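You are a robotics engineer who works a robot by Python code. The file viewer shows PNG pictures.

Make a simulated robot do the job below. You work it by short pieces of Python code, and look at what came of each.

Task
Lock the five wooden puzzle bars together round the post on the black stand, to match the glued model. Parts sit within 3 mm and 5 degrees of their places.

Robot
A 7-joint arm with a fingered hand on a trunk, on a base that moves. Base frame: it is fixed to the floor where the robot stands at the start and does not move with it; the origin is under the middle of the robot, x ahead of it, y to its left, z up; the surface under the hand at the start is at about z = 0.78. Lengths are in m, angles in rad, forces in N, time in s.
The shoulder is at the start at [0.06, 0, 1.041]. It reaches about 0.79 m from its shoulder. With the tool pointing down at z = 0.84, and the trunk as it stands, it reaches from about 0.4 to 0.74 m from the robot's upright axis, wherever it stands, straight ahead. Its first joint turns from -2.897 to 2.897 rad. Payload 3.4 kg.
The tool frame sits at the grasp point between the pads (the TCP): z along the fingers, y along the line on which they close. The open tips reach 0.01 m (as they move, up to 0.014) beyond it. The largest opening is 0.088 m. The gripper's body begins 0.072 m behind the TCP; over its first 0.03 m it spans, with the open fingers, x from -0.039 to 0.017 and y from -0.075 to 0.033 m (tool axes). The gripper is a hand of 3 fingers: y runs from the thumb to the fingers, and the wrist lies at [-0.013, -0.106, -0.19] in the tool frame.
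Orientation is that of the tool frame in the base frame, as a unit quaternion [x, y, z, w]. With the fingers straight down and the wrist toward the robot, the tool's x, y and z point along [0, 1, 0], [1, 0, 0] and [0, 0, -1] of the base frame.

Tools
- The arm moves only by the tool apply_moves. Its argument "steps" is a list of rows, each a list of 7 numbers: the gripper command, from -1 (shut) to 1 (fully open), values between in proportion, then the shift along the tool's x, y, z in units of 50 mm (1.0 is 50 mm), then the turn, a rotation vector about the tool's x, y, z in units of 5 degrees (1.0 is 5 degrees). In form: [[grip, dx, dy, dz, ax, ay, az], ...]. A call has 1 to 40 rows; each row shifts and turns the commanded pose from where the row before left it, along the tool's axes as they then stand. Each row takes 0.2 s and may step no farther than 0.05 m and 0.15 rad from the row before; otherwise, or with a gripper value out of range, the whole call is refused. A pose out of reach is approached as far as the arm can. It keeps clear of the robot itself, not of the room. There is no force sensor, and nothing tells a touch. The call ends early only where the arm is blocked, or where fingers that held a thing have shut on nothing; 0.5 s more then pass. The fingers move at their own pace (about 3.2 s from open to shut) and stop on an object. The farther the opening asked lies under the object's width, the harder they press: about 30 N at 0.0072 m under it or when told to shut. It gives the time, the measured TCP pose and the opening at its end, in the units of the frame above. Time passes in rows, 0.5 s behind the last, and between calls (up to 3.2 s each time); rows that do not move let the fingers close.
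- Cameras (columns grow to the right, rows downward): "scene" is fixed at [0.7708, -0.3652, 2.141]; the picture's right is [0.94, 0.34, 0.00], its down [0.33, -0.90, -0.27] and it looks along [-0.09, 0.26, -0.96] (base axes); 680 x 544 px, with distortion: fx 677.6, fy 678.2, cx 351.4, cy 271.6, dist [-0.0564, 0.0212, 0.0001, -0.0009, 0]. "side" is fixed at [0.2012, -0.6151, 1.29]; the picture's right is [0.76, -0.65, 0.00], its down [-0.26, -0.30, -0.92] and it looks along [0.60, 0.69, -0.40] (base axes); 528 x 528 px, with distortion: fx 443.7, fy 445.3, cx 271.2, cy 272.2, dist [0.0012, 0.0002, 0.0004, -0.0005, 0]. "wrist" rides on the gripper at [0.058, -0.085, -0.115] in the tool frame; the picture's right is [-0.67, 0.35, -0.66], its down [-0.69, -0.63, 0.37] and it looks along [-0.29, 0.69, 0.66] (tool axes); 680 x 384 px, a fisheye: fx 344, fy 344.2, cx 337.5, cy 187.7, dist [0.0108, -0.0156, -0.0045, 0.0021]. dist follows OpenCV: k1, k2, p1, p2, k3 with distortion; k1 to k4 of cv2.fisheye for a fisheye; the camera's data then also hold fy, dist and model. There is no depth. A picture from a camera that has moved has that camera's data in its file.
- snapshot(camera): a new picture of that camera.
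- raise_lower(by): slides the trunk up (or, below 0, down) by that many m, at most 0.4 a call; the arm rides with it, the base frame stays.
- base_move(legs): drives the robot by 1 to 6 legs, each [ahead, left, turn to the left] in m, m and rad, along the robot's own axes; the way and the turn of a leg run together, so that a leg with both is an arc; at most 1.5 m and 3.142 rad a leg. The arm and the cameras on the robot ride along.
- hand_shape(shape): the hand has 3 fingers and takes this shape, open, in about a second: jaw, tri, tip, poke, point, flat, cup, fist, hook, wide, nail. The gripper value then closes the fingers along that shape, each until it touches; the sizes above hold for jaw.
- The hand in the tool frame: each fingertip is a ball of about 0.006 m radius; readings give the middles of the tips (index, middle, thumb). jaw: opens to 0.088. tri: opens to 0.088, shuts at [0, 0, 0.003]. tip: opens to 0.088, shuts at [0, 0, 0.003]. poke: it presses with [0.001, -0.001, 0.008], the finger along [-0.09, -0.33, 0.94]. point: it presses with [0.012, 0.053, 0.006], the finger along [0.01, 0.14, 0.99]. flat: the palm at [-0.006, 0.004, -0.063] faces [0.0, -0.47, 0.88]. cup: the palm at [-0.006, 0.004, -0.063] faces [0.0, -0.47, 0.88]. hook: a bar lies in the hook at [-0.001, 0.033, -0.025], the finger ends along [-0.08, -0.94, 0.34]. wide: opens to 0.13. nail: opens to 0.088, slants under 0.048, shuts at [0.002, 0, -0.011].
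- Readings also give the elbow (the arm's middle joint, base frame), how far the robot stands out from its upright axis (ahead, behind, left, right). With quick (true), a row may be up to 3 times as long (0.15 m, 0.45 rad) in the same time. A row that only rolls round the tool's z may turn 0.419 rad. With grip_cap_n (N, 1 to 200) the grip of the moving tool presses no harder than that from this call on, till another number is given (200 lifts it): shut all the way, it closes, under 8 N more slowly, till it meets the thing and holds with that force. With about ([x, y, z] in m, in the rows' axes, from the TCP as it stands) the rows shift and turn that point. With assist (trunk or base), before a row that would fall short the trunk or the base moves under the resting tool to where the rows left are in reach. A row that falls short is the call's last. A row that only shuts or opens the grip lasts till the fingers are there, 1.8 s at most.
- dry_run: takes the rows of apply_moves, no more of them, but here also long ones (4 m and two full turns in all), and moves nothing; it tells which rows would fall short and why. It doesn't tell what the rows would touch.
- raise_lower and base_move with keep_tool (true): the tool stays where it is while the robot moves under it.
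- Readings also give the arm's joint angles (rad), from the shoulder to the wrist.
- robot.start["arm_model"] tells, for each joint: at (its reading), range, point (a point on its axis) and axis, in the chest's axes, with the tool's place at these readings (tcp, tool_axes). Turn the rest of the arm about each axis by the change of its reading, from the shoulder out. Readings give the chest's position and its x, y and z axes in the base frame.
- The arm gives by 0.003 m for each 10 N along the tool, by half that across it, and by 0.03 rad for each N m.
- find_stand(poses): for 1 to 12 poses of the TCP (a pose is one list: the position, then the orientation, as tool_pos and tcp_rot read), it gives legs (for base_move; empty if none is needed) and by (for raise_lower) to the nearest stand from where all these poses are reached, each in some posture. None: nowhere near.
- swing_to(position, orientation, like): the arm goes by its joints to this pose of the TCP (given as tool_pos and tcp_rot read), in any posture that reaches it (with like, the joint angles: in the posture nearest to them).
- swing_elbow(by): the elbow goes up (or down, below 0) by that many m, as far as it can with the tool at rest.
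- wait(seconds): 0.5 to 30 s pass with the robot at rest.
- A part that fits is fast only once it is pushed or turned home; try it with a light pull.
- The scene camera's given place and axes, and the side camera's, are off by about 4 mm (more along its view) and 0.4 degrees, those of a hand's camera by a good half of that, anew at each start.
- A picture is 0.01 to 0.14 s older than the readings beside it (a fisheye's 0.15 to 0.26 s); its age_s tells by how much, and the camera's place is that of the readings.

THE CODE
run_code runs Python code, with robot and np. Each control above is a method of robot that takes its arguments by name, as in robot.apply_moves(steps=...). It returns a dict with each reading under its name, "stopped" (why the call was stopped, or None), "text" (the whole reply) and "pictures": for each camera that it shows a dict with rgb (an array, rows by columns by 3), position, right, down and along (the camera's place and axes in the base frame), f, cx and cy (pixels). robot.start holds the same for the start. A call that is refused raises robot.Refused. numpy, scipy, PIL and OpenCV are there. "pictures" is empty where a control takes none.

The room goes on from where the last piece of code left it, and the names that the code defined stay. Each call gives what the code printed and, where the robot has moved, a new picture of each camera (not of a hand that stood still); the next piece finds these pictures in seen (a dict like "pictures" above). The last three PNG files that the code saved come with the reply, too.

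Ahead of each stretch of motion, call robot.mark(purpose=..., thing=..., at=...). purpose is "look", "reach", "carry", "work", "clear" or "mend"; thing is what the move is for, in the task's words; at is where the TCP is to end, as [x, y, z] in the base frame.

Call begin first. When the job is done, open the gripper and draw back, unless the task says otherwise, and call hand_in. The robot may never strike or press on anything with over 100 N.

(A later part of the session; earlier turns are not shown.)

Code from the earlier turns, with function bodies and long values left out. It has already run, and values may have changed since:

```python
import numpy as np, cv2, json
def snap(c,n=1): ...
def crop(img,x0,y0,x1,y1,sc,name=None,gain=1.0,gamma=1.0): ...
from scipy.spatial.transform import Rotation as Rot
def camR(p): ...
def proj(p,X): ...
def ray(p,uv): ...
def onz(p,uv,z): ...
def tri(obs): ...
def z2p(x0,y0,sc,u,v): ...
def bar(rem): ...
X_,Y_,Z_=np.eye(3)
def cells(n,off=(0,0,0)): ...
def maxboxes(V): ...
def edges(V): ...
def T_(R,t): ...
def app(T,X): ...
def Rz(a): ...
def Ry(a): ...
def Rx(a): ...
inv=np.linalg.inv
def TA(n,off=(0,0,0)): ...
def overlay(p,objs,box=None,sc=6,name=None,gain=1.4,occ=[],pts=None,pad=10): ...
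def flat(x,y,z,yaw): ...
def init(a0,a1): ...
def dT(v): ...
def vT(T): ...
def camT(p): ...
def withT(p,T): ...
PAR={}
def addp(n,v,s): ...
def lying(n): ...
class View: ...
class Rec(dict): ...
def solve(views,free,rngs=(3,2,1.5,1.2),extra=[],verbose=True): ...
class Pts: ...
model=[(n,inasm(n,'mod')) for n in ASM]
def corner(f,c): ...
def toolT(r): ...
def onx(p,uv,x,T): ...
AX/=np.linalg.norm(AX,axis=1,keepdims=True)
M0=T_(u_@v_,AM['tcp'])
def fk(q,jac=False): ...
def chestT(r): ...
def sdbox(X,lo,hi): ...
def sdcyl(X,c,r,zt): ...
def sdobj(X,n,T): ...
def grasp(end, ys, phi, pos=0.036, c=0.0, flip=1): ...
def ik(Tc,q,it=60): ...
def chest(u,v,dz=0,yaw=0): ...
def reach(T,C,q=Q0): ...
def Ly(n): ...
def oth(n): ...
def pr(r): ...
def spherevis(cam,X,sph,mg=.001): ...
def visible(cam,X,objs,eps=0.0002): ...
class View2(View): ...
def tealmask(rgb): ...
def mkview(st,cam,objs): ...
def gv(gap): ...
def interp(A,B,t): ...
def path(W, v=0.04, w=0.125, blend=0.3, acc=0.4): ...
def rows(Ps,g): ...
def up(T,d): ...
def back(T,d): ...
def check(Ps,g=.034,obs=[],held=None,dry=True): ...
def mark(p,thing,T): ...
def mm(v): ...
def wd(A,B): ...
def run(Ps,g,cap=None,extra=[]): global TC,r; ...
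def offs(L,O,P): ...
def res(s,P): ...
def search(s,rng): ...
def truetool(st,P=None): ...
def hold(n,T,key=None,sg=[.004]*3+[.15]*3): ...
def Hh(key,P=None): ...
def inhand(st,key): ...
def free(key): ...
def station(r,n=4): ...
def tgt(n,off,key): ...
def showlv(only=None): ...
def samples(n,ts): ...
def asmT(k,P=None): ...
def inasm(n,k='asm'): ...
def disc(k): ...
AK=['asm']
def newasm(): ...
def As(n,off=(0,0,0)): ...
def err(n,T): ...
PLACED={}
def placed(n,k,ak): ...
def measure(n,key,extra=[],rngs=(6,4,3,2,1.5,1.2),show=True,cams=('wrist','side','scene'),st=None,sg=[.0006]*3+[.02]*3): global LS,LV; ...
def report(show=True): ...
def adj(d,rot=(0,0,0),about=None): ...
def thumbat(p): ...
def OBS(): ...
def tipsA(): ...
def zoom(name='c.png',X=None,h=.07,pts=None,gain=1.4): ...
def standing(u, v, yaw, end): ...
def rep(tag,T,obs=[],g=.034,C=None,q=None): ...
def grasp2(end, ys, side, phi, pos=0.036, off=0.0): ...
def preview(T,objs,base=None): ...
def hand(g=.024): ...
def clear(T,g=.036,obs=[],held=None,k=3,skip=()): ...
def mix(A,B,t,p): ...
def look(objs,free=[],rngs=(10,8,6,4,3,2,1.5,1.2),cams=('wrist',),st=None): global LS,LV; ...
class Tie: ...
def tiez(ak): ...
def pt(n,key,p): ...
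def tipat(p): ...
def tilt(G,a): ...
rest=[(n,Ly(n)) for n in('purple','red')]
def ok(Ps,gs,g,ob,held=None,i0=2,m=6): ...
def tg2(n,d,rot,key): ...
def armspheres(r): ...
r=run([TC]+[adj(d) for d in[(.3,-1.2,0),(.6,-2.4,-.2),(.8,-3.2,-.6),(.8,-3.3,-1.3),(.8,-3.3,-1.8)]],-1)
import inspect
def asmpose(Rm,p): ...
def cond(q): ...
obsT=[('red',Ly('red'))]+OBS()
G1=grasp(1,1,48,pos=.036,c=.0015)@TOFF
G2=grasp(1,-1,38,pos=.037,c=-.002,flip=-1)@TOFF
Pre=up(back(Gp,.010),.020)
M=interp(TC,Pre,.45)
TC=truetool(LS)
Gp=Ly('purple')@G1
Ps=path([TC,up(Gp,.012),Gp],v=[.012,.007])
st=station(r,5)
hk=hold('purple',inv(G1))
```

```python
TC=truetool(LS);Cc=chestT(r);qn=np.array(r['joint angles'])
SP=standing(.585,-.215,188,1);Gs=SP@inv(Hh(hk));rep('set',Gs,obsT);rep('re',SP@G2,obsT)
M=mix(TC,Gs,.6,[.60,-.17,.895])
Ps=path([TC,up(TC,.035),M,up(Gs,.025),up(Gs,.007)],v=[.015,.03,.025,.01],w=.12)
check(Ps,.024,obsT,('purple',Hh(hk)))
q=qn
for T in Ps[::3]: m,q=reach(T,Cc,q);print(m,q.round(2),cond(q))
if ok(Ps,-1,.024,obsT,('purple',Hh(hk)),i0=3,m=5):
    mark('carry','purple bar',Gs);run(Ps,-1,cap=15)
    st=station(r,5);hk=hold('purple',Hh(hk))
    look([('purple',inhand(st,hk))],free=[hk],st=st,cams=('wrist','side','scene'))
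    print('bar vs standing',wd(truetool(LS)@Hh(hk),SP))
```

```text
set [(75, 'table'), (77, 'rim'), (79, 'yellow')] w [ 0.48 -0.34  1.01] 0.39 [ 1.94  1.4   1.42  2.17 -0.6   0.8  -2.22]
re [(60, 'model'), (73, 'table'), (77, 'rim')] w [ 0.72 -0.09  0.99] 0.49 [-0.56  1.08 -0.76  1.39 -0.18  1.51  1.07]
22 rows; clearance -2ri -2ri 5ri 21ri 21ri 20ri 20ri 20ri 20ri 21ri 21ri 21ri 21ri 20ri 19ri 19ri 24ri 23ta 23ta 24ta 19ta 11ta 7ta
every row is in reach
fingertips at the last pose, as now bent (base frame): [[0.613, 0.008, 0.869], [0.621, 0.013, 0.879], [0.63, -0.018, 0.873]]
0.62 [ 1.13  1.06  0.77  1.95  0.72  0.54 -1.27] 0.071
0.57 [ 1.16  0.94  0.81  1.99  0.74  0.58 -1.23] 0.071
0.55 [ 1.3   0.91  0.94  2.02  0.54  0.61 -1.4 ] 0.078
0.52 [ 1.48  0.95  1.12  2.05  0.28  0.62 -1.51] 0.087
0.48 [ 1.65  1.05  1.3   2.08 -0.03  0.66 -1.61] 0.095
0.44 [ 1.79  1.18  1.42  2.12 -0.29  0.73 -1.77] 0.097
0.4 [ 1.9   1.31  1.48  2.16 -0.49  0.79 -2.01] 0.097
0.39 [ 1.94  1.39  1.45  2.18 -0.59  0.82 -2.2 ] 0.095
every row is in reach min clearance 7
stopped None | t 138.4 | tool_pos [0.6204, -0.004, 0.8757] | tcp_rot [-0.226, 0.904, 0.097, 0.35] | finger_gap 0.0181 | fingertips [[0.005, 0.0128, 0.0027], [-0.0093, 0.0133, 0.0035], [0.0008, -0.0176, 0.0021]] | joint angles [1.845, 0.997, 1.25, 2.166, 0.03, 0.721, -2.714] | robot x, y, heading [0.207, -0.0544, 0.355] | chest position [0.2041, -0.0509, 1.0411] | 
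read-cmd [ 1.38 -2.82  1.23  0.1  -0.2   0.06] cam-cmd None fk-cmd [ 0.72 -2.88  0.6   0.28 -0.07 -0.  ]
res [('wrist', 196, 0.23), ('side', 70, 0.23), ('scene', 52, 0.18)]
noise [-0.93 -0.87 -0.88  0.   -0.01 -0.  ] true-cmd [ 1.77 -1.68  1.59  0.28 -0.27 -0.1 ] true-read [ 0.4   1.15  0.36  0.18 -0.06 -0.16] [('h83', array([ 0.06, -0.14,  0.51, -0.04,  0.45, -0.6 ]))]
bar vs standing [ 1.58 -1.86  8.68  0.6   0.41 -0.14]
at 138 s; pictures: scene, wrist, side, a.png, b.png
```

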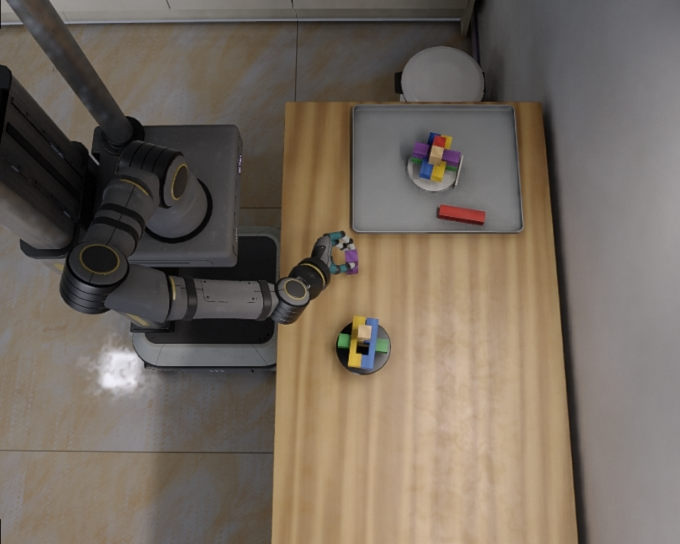

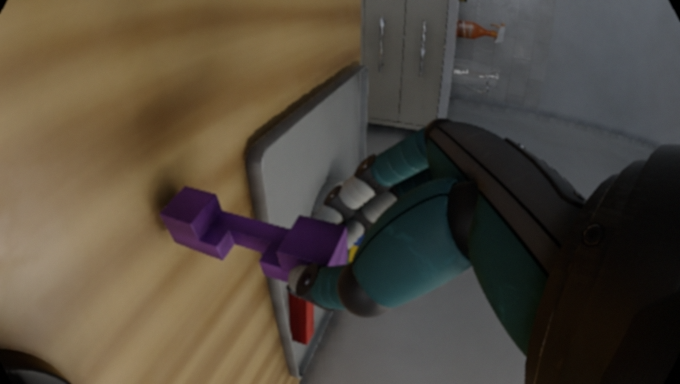

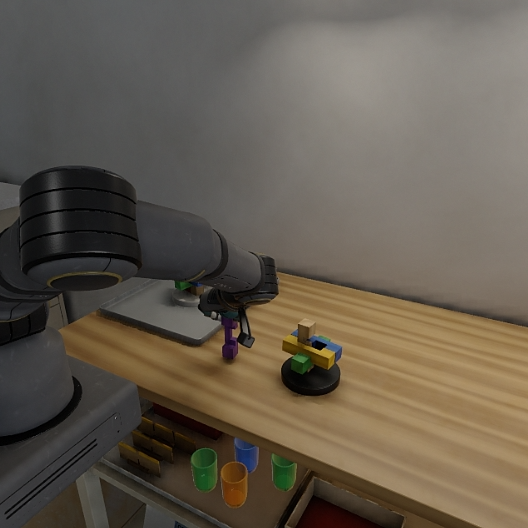

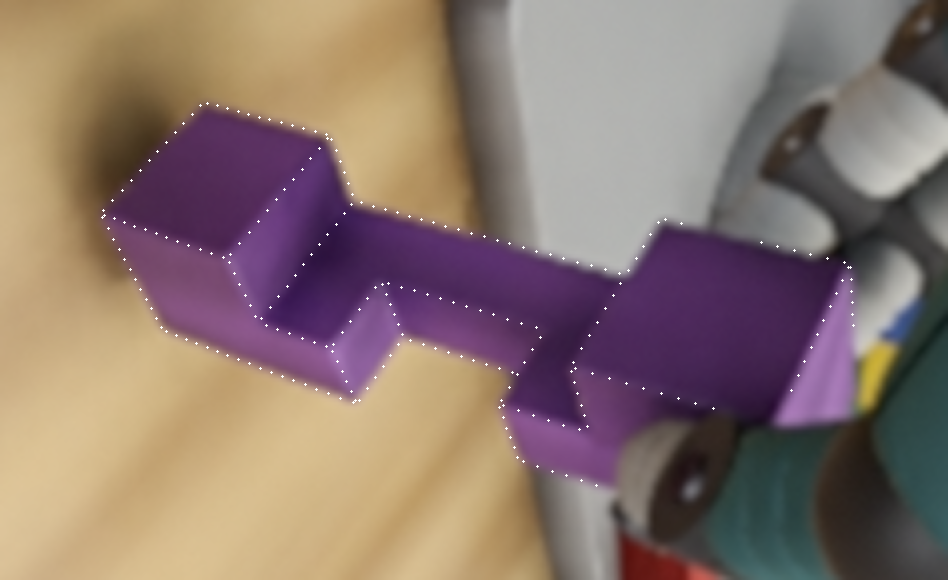

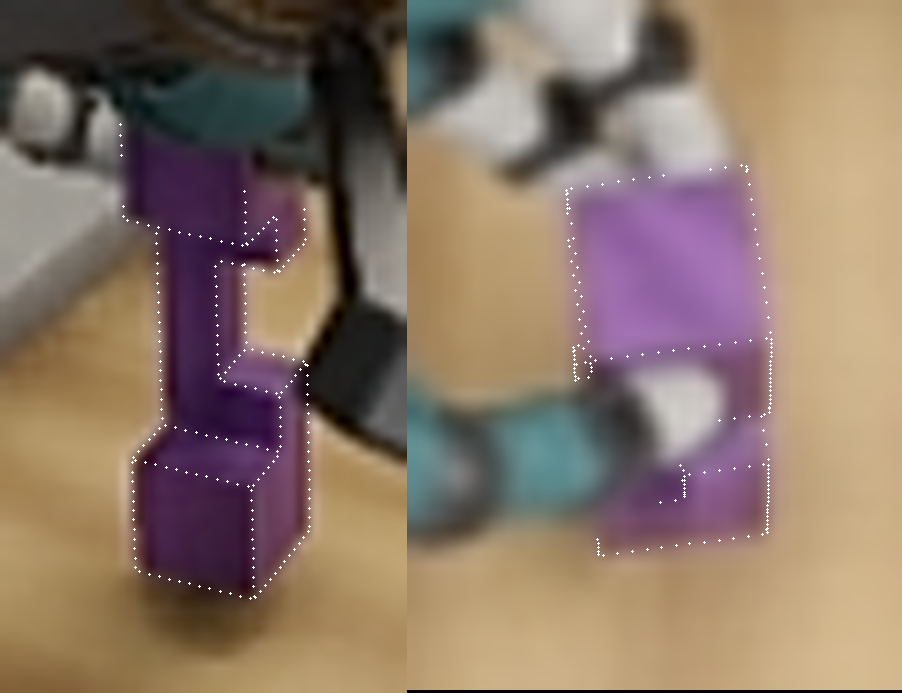

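```python
TC=truetool(LS);SP[:2,3]=(TC@Hh(hk))[:2,3];Gs=up(SP@inv(Hh(hk)),-.0003)
run(path([TC,Gs],v=.004),-1,cap=15)
st=station(r,5);hk=hold('purple',Hh(hk))
look([('purple',inhand(st,hk))],free=[hk],st=st,cams=('wrist','side','scene'))
e=wd(truetool(LS)@Hh(hk),SP);print('bar vs standing',e)
if e[2]<1.2 and np.abs(e[3:5]).max()<2.5:
    TC=truetool(LS);mark('clear','purple bar',TC);S0=TC@Hh(hk);run([TC,TC],gv(.040))
    sk=hold('purple',S0);look([('purple',free(sk))],free=[sk],cams=('wrist','side','scene'));print(wd(Hh(sk),SP))
```

```text
stopped None | t 139.6 | tool_pos [0.6187, -0.0021, 0.868] | tcp_rot [-0.227, 0.904, 0.093, 0.351] | finger_gap 0.0181 | fingertips [[0.005, 0.0128, 0.0027], [-0.0093, 0.0133, 0.0035], [0.0008, -0.0176, 0.0021]] | joint angles [1.85, 1.045, 1.255, 2.175, -0.052, 0.698, -2.665] | robot x, y, heading [0.207, -0.0544, 0.355] | chest position [0.2041, -0.051, 1.0408] | 
read-cmd [-1.83  0.36  0.93 -0.01  0.25 -0.05] cam-cmd None fk-cmd [-2.19 -0.24 -0.21  0.11  0.47 -0.03]
res [('wrist', 198, 0.21), ('side', 70, 0.17), ('scene', 54, 0.21)]
noise [-0.1  -0.98 -0.17  0.01 -0.01 -0.  ] true-cmd [-0.9   0.5   0.73  0.06  0.27 -0.01] true-read [ 0.93  0.14 -0.2   0.07  0.02  0.04] [('h84', array([-0.  , -0.  ,  0.02, -0.02,  0.05,  0.03]))]
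bar vs standing [-1.1   0.52  0.41  0.01  0.3  -0.03]
stopped None | t 141.0 | tool_pos [0.6186, -0.0021, 0.8681] | tcp_rot [-0.227, 0.904, 0.093, 0.351] | finger_gap 0.0395 | fingertips [[0.0045, 0.0274, 0.0036], [-0.0086, 0.0267, 0.0033], [-0.0001, -0.0265, 0.0022]] | joint angles [1.85, 1.044, 1.255, 2.175, -0.052, 0.698, -2.667] | robot x, y, heading [0.207, -0.0544, 0.355] | chest position [0.2041, -0.051, 1.0408] | 
read-cmd [-1.03 -0.14  0.3  -0.07 -0.02 -0.04] cam-cmd None fk-cmd [-1.22 -0.91 -0.92 -0.02  0.1   0.05]
res [('wrist', 210, 0.19), ('side', 68, 0.14), ('scene', 58, 0.18)]
noise [ 0.18 -0.91 -0.28 -0.01 -0.01  0.01] true-cmd [-0.37 -0.18 -0.02  0.01  0.01 -0.01] true-read [ 0.66 -0.04 -0.32  0.08  0.03  0.03] [('h85', array([-0.38,  0.14, -0.52,  0.1 ,  0.19,  0.46]))]
[-0.71  0.9   0.03 -0.49  0.26  0.07]
at 141 s; pictures: scene, wrist, side, a.png, b.png
```

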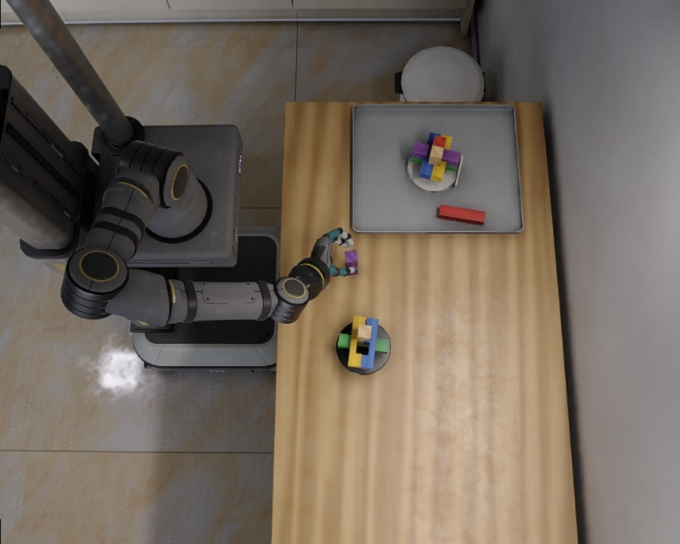

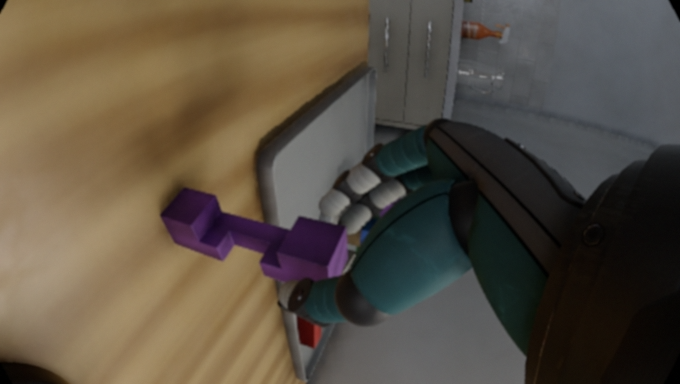

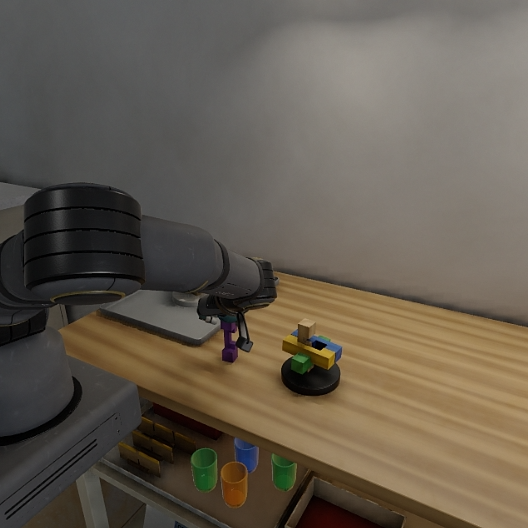

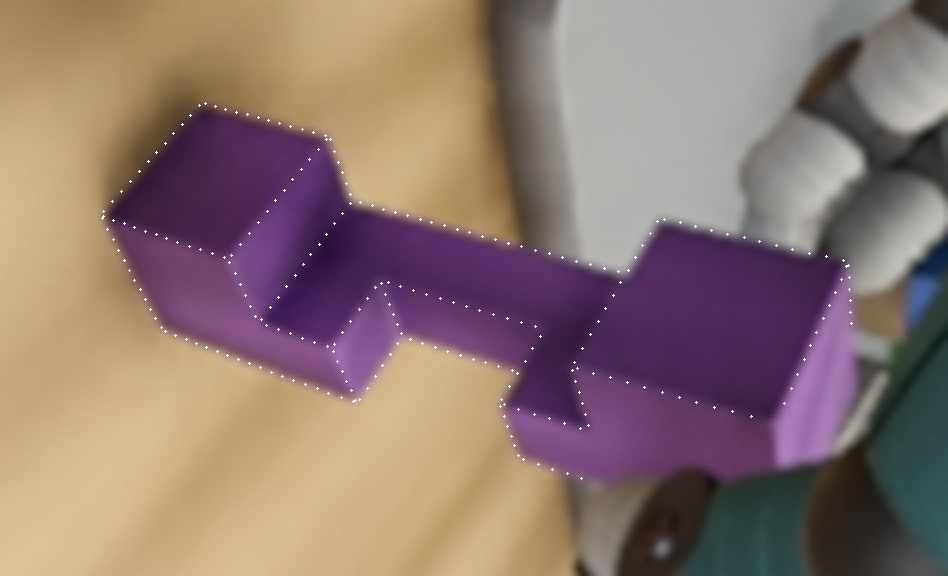

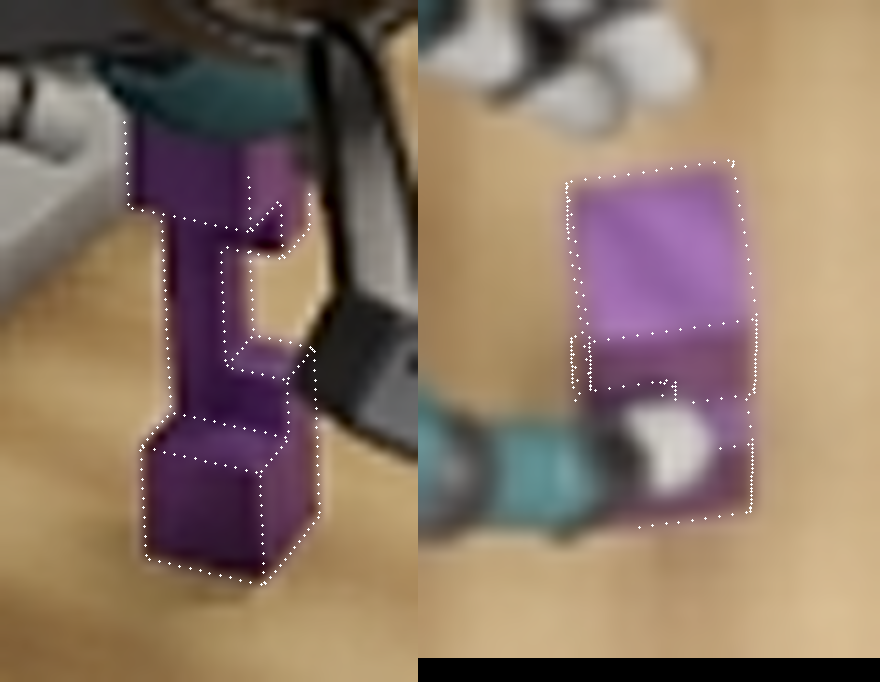

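```python
TC=truetool(LS);Cc=chestT(r);qn=np.array(r['joint angles']);SP[:2,3]=Hh(sk)[:2,3]
Gr=SP@G2;ob=obsT+[('purple',SP)]
fa=M0[:3,:3].T@AX[6];fa*=np.sign(fa[2]);print(fa)
def align(a,b):
    c=np.cross(a,b);return Rot.from_rotvec(c/np.linalg.norm(c)*np.arctan2(np.linalg.norm(c),a@b)).as_matrix()
def swingpose(A,B,t,sgn,p):
    a,b=A[:3,:3]@fa,B[:3,:3]@fa;Ra,Rb=align(a,-Z_)@A[:3,:3],align(b,-Z_)@B[:3,:3]
    ang=Rot.from_matrix(Rb@Ra.T).as_rotvec()[2]
    if ang*sgn<0: ang+=sgn*2*np.pi
    f=a*(1-t)+b*t;f/=np.linalg.norm(f)
    return T_(align(-Z_,f)@Rz(ang*t)@Ra,p)
p0=SP[:3,3]+[0,0,.085]
W=[TC,up(TC,.036)]+[swingpose(TC,Gr,t,-1,p0) for t in(.25,.5,.75)]+[up(Gr,.042),up(Gr,.024)]
Ps=path(W,v=.014,w=.135);check(Ps,.04,ob)
q=qn
for T in Ps[::3]: m,q=reach(T,Cc,q);print(m,q.round(2),cond(q))
if ok(Ps,gv(.04),.04,ob,i0=0,m=4):
    mark('reach','purple bar',Gr);run(Ps,gv(.038))
    sk=hold('purple',SP,sg=[.0005]*3+[.005]*3);look([('purple',free(sk))],free=[sk],cams=('wrist','side','scene'));print(wd(Hh(sk),SP))
```

```text
[-0.      0.6018  0.7987]
33 rows; clearance 6pu 6pu 7pu 16pu 22pu 23pu 25pu 26pu 27pu 27pu 26pu 25pu 23pu 21pu 18pu 16pu 14pu 12pu 11pu 10pu 9pu 8pu 8pu 8pu 9pu 10pu 12pu 14pu 16pu 18pu 20pu 21pu 12pu 9pu
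every row is in reach
fingertips at the last pose, as now bent (base frame): [[0.641, -0.02, 0.883], [0.634, -0.024, 0.894], [0.614, 0.025, 0.888]]
0.39 [ 1.94  1.4   1.42  2.17 -0.61  0.8  -2.22] 0.094
0.39 [ 1.96  1.37  1.51  2.18 -0.57  0.85 -2.17] 0.096
0.42 [ 1.87  1.12  1.53  2.15 -0.46  0.8  -1.79] 0.096
0.5 [ 1.7   0.74  1.38  2.06 -0.16  0.79 -1.58] 0.083
0.57 [ 1.09  0.31  0.74  1.99  0.23  0.83 -1.47] 0.068
0.69 [ 0.67  0.33  0.42  1.88 -0.01  0.93 -0.9 ] 0.083
0.8 [ 0.33  0.4   0.16  1.76 -0.21  1.06 -0.41] 0.093
0.82 [-0.07  0.5  -0.21  1.67 -0.27  1.19 -0.04] 0.09
0.68 [-0.39  0.7  -0.57  1.55 -0.2   1.32  0.22] 0.084
0.58 [-0.52  0.85 -0.73  1.48 -0.19  1.43  0.54] 0.082
0.49 [-0.59  0.97 -0.81  1.42 -0.2   1.52  0.89] 0.081
0.47 [-0.58  1.04 -0.8   1.39 -0.19  1.54  1.03] 0.08
every row is in reach min clearance 6
stopped None | t 148.0 | tool_pos [0.6275, 0.0014, 0.887] | tcp_rot [0.873, 0.217, -0.423, 0.107] | finger_gap 0.0385 | fingertips [[0.0054, 0.0249, 0.0031], [-0.0088, 0.0253, 0.0032], [-0.0007, -0.0256, 0.0024]] | joint angles [0.026, 0.859, 0.12, 1.403, -0.785, 1.742, 1.429] | robot x, y, heading [0.207, -0.0544, 0.355] | chest position [0.2041, -0.05, 1.0397] | 
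read-cmd [-0.72 -1.42 -3.41 -0.05 -0.31 -0.19] cam-cmd None fk-cmd [-0.85 -1.23 -3.25 -0.03 -0.07 -0.  ]
res [('wrist', 208, 0.21), ('side', 90, 0.15), ('scene', 52, 0.32)]
noise [-3.2  -1.49 -1.41 -0.03 -0.04  0.01] true-cmd [-0.13  1.6  -0.43 -0.27 -0.07 -0.08] true-read [ 0.58  3.02  2.98 -0.22  0.24  0.11] [('h86', array([-0.29,  0.04, -0.23, -0.1 , -0.11, -0.17]))]
[ 0.19  0.14 -0.29  0.2  -0.02 -0.1 ]
at 148 s; pictures: scene, wrist, side, a.png, b.png
```

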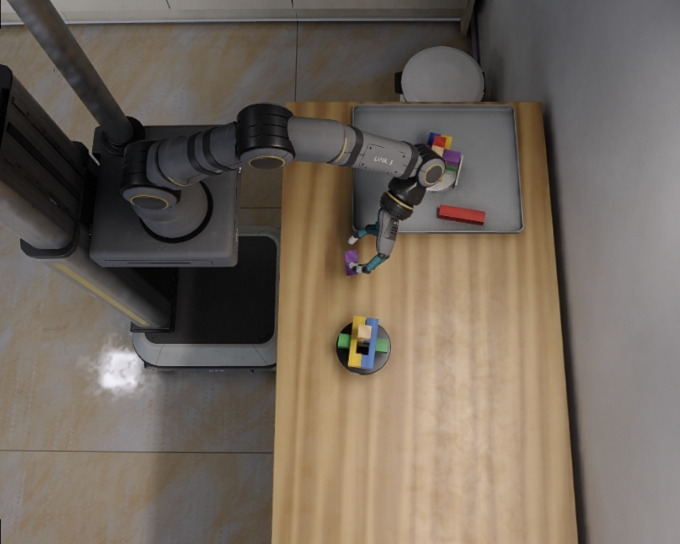

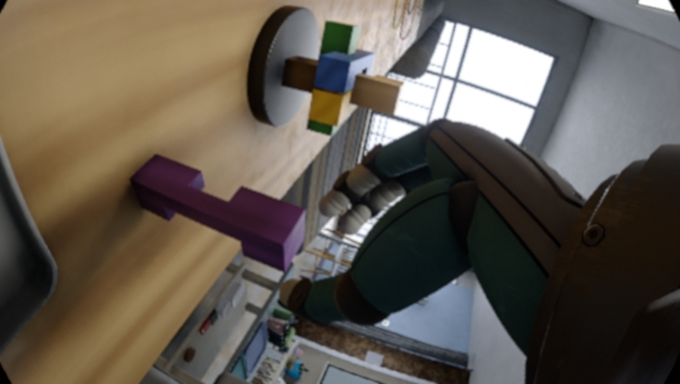

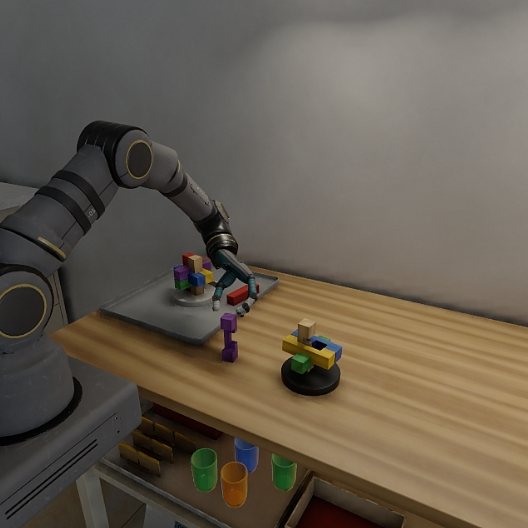

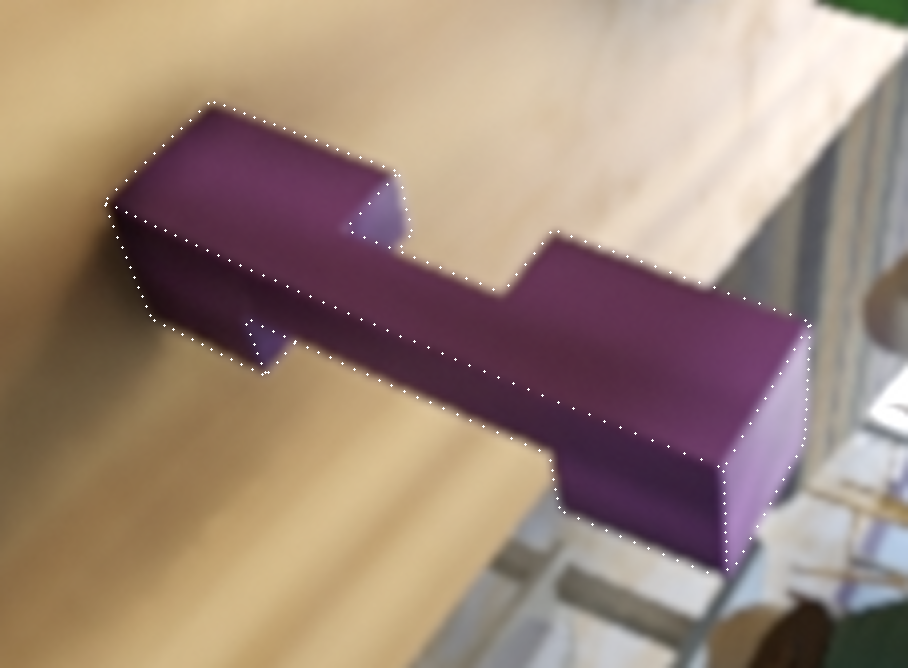

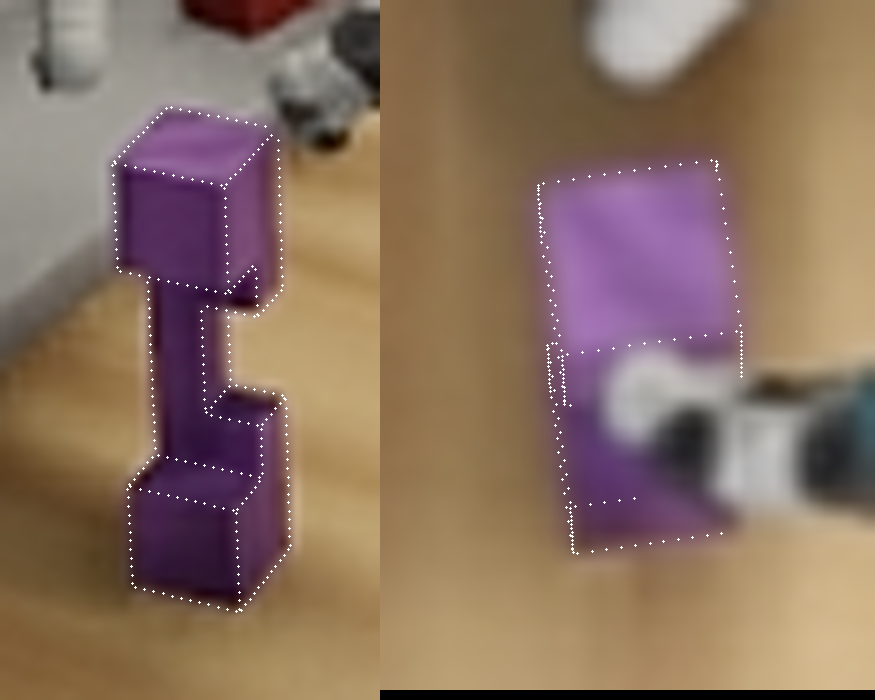

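```python
G2=grasp(1,-1,38,pos=.036,c=-.0015,flip=-1)
TC=truetool(LS);Gr=Hh(sk)@G2
Ps=path([TC,up(Gr,.014),Gr],v=[.008,.007]);check(Ps,.038,ob,dry=False)
run(Ps,gv(.038),cap=15,extra=[[-1,0,0,0,0,0,0]])
st=station(r,5);hk=hold('purple',inv(G2))
look([('purple',inhand(st,hk))],free=[hk],st=st,cams=('wrist','side','scene'))
print('bar moved',wd(truetool(LS)@Hh(hk),Hh(sk)));print((app(inv(Hh(hk)),r['fingertips'])*1000).round(1))
```

```text
5 rows; clearance 6pu 6pu 6pu 6pu 6pu 6pu
stopped None | t 151.1 | tool_pos [0.628, 0.0003, 0.8629] | tcp_rot [0.873, 0.218, -0.424, 0.107] | finger_gap 0.0167 | fingertips [[0.0053, 0.014, 0.0044], [-0.009, 0.0135, 0.0027], [0.0002, -0.0168, 0.0018]] | joint angles [0.024, 0.915, 0.112, 1.396, -0.784, 1.702, 1.459] | robot x, y, heading [0.207, -0.0544, 0.355] | chest position [0.204, -0.05, 1.0397] | 
read-cmd [-0.52 -1.23 -2.23 -0.22 -0.18 -0.  ] cam-cmd None fk-cmd [-1.42 -1.83 -3.24 -0.21 -0.08  0.08]
res [('wrist', 144, 0.16), ('side', 82, 0.19), ('scene', 50, 0.3)]
noise [-0.74 -1.47 -1.41 -0.   -0.02  0.01] true-cmd [-0.22  0.94 -1.55 -0.28 -0.16  0.02] true-read [ 0.3   2.17  0.68 -0.06  0.02  0.02] [('h87', array([ 2.1 ,  1.56,  1.94, -0.45,  1.39, -1.79]))]
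bar moved [-2.57  1.23  0.53  0.65  1.91 -0.43]
[[ 28.3 -14.6  -6. ]
 [ 40.4 -13.8   1.8]
 [ 32.9  16.3  -4.5]]
at 151 s; pictures: scene, wrist, side, a.png, b.png
```

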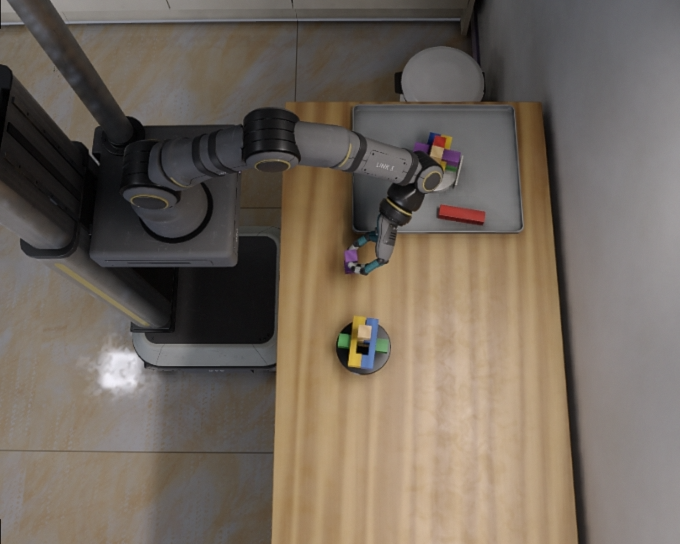

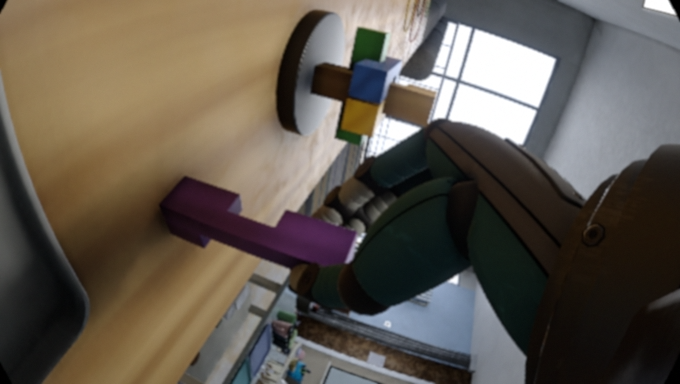

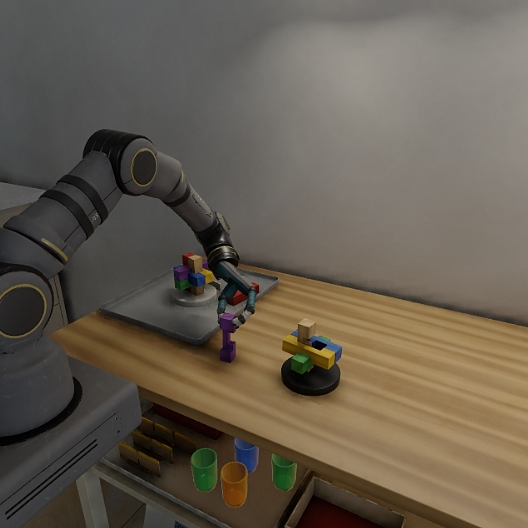

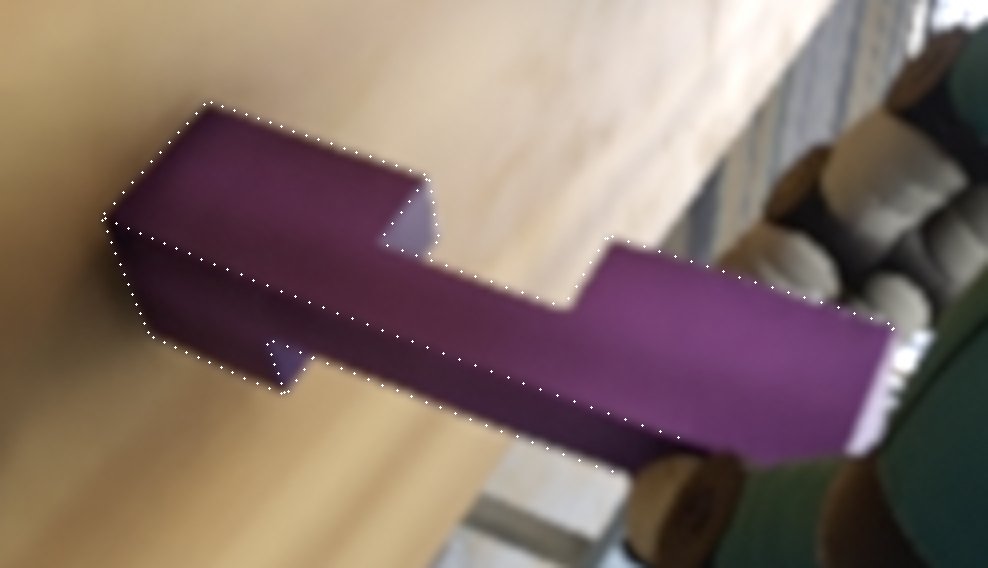

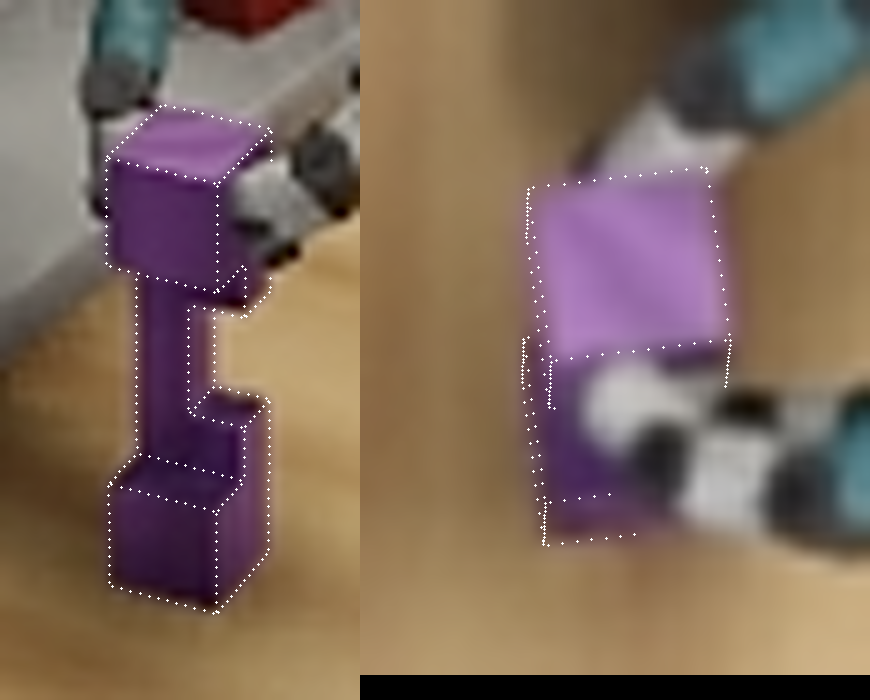

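```python
TC=truetool(LS);Cc=chestT(r);qn=np.array(r['joint angles'])
H=tg2('purple',[-.8,-18,20],[0,0,0],hk)
M=mix(TC,H,.6,[.57,-.275,.93]);M2=tg2('purple',[-.8,-28,78],[0,0,0],hk)
Ps=path([TC,up(TC,.025),M,M2,tg2('purple',[-.8,-25,36],[0,0,0],hk),H],v=[.015,.03,.03,.016,.008],w=.11)
check(Ps,.024,obsT,('purple',Hh(hk)))
q=qn
for T in Ps[::3]: m,q=reach(T,Cc,q);print(m,q.round(2),cond(q))
```

```text
23 rows; clearance -1ta 5ta 17ta 27ta 31ta 35ta 41ta 47ta 54ta 58ye 50ye 41ye 31bl 26bl 13po 10po 18po 27po 25po 18po 12po 10po 7po 6po
every row is in reach
fingertips at the last pose, as now bent (base frame): [[0.683, -0.187, 0.882], [0.672, -0.191, 0.874], [0.672, -0.159, 0.881]]
0.5 [-0.55  1.08 -0.75  1.38 -0.19  1.51  1.08] 0.079
0.53 [-0.61  0.99 -0.83  1.47 -0.18  1.47  1.08] 0.082
0.8 [-0.74  0.79 -0.97  1.74 -0.18  1.21  1.26] 0.084
0.57 [-0.93  0.62 -1.19  1.99 -0.2   0.93  1.43] 0.076
0.35 [-1.15  0.72 -1.54  2.21  0.11  0.6   1.3 ] 0.085
0.22 [-1.05  0.67 -1.62  2.35  0.52  0.23  0.97] 0.075
0.17 [-0.19  0.16 -0.83  2.4   0.79 -0.3   0.49] 0.023
0.16 [ 0.1   0.27 -0.52  2.41  0.61 -0.41  0.73] 0.034
at 151 s; pictures: scene, wrist, side
```

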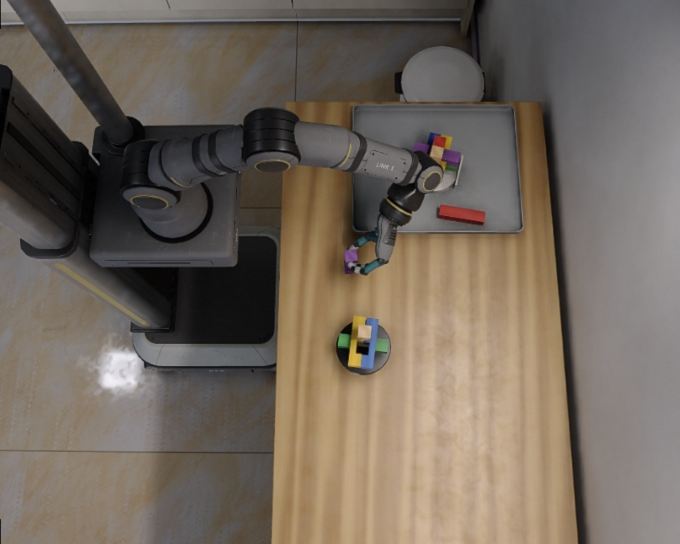

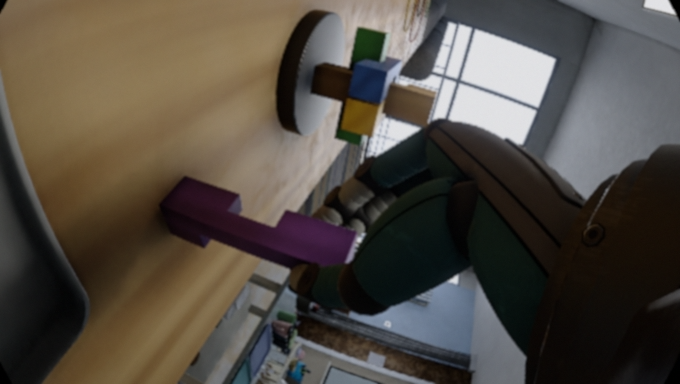

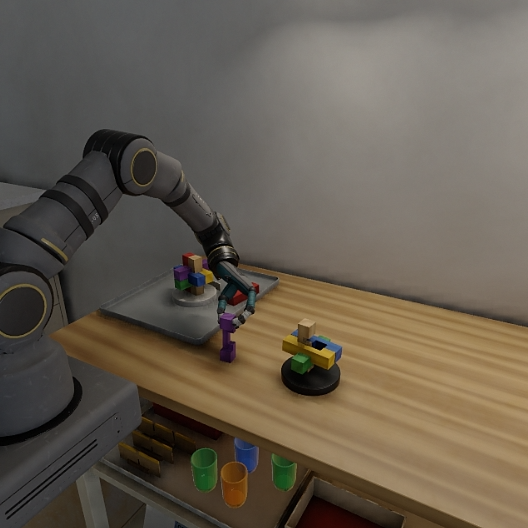

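```python
H=tg2('purple',[-.8,-20,22],[0,0,0],hk)
M=mix(TC,H,.7,[.575,-.28,.95]);M2=tg2('purple',[-.8,-30,90],[0,0,0],hk)
Ps=path([TC,up(TC,.025),M,M2,tg2('purple',[-.8,-26,38],[0,0,0],hk),H],v=[.015,.03,.025,.015,.007],w=.11)
check(Ps,.024,obsT,('purple',Hh(hk)),dry=False)
if ok(Ps,-1,.024,obsT,('purple',Hh(hk)),i0=3,m=7):
    mark('carry','purple bar',tg2('purple',[-.8,0,0],[0,0,0],hk));run(Ps,-1,cap=15)
    hk=measure('purple',hk);print(tipsA())
```

```text
24 rows; clearance -1ta 5ta 17ta 28ta 33ta 39ta 46ta 54ta 63ta 62ye 57ye 53bl 50bl 47po 31po 27po 33po 39po 36po 25po 19po 13po 11po 9po 8po
every row is in reach min clearance 8
stopped None | t 157.7 | tool_pos [0.6751, -0.1762, 0.884] | tcp_rot [0.936, 0.104, 0.335, -0.035] | finger_gap 0.0161 | fingertips [[0.0053, 0.014, 0.0044], [-0.0085, 0.0136, 0.0027], [0.0, -0.0189, 0.003]] | joint angles [-0.4, 0.511, -1.051, 2.405, 0.084, -0.342, 1.452] | robot x, y, heading [0.207, -0.0544, 0.355] | chest position [0.2038, -0.0504, 1.0401] | 
read-cmd [ 1.29 -1.35 -0.91  0.18  0.09  0.33] cam-cmd None fk-cmd [ 0.53 -3.55 -1.57  0.26  0.05  0.23]
res [('wrist', 508, 0.2), ('side', 179, 0.22), ('scene', 325, 0.25)]
stand moved [-0.09  0.44  0.    0.12 -0.01 -0.02] [ 0.7032 -0.146   0.845   0.2475] view noise [ 1.07  0.03  0.49 -0.   -0.03 -0.04]
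green vs place [-0.71 -0.3  -0.38  1.52 -0.05 -1.53]
blue vs place [-0.54 -1.55 -0.99  2.31 -0.05 -1.26]
yellow vs place [-0.73 -0.01 -1.43  1.32  0.27 -0.63]
HELD purple vs place [  0.24 -21.58  21.57   0.99   0.79  -1.47] slip [ 0.37  0.17 -0.55 -0.71  0.68  1.48]
true-cmd [ 1.76 -1.01 -0.93  0.26  0.15  0.13] true-read [ 0.47  0.34 -0.02  0.08  0.07 -0.2 ]
[[-27.7 -36.4  38.9]
 [-39.4 -35.7  31.5]
 [-31.7  -3.4  36.6]]
at 158 s; pictures: scene, wrist, side, a.png, b.png
```

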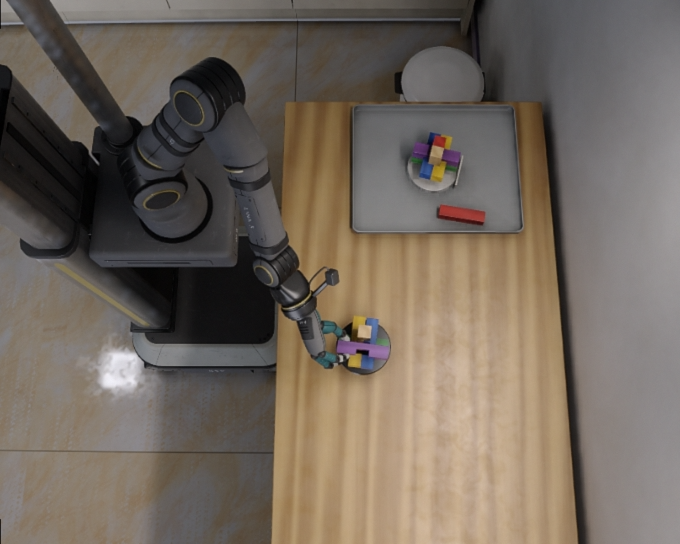

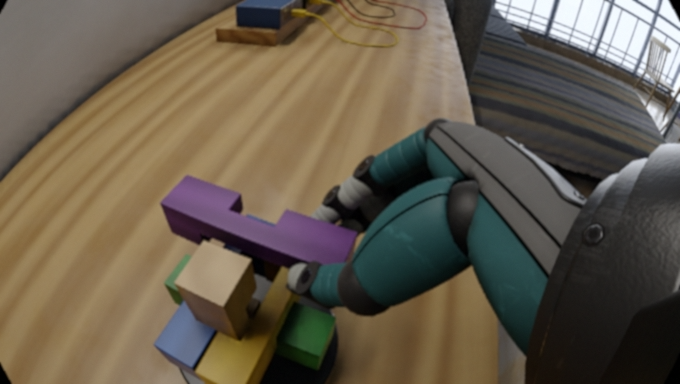

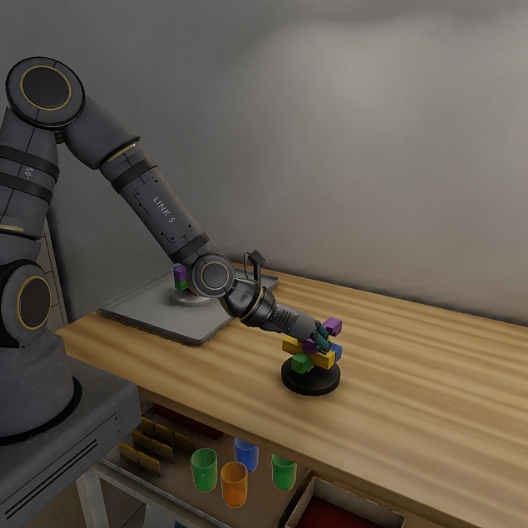

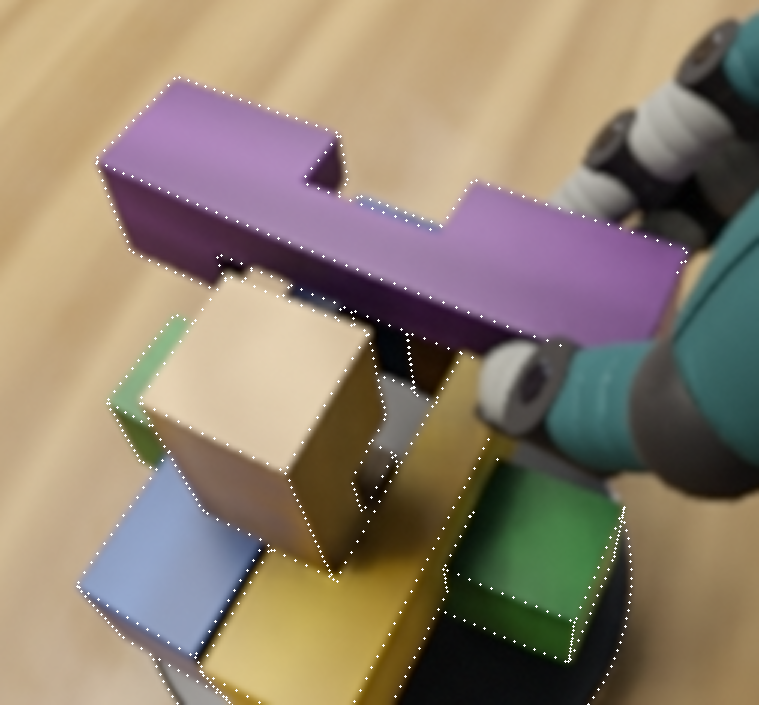

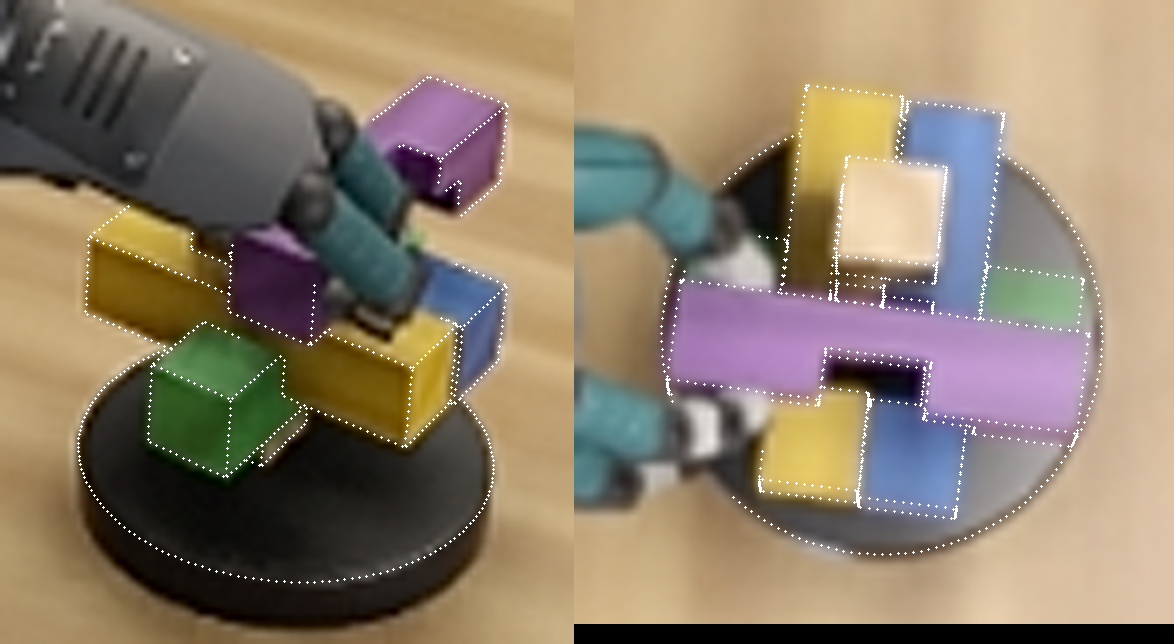

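```python
TC=truetool(LS);G=tg2('purple',[-1.0,-17,12],[.5,.4,-1.0],hk)
run(path([TC,G],v=.004),-1,cap=15);hk=measure('purple',hk);print(tipsA())
def gaps():
    P_=inv(asmT(AK[-1]))@truetool(LS)@Hh(hk);o=[]
    for n,s in(('yellow',1),('blue',-1)):
        for b in(-11.7,11.7):
            p=app(TA(n)@inv(Hh(PLACED[n]))@P_,np.array([s*24.3,b,11.7])/1000)*1000;o.append((n[0],round(-s*p[0]-23.7,2),round(p[2]-11.7,1)))
    print('side gap, height over top',o)
    print('bridge front lower edge (x,y,z)',(app(P_,np.array([[11.7,11.7,-.3],[0,11.7,-.3],[-11.7,11.7,-.3]])/1000)*1000).round(2).tolist(),'window z 11.7..12.9')
gaps()
```

```text
stopped None | t 159.1 | tool_pos [0.6721, -0.1735, 0.8746] | tcp_rot [0.934, 0.108, 0.34, -0.033] | finger_gap 0.0161 | fingertips [[0.0053, 0.014, 0.0044], [-0.0085, 0.0136, 0.0027], [0.0, -0.0189, 0.003]] | joint angles [-0.382, 0.546, -1.012, 2.421, 0.098, -0.396, 1.468] | robot x, y, heading [0.207, -0.0544, 0.355] | chest position [0.2037, -0.0503, 1.0401] | 
read-cmd [-1.18 -1.53  0.41  0.01 -0.23  0.08] cam-cmd None fk-cmd [-1.48 -2.18 -0.93  0.01 -0.1   0.14]
res [('wrist', 478, 0.22), ('side', 169, 0.23), ('scene', 283, 0.22)]
stand moved [-0.06  0.15 -0.    0.04 -0.   -0.02] [ 0.7032 -0.1458  0.845   0.2482] view noise [ 0.76  1.17 -0.67 -0.05 -0.01 -0.09]
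green vs place [-0.77 -0.3  -0.48  1.82  0.17 -1.57]
blue vs place [-0.87 -1.56 -0.98  2.37  1.09 -1.78]
yellow vs place [-0.66 -0.21 -1.46  1.86  0.5  -0.47]
HELD purple vs place [ -0.78 -16.96  12.94   0.77   0.82  -1.26] slip [ 0.14  0.38 -0.39 -0.23  0.5   0.32]
true-cmd [ 0.38 -0.15  0.49  0.06 -0.07  0.09] true-read [1.56 1.38 0.08 0.05 0.16 0.01]
[[-28.5 -32.4  29.8]
 [-40.2 -31.8  22.3]
 [-32.7   0.6  27.2]]
side gap, height over top [('y', np.float64(1.04), np.float64(4.0)), ('y', np.float64(0.72), np.float64(3.5)), ('b', np.float64(0.82), np.float64(3.4)), ('b', np.float64(0.61), np.float64(2.7))]
bridge front lower edge (x,y,z) [[-12.21, -5.01, 25.56], [-0.52, -5.27, 25.39], [11.18, -5.52, 25.23]] window z 11.7..12.9
at 159 s; pictures: scene, wrist, side, a.png, b.png
```

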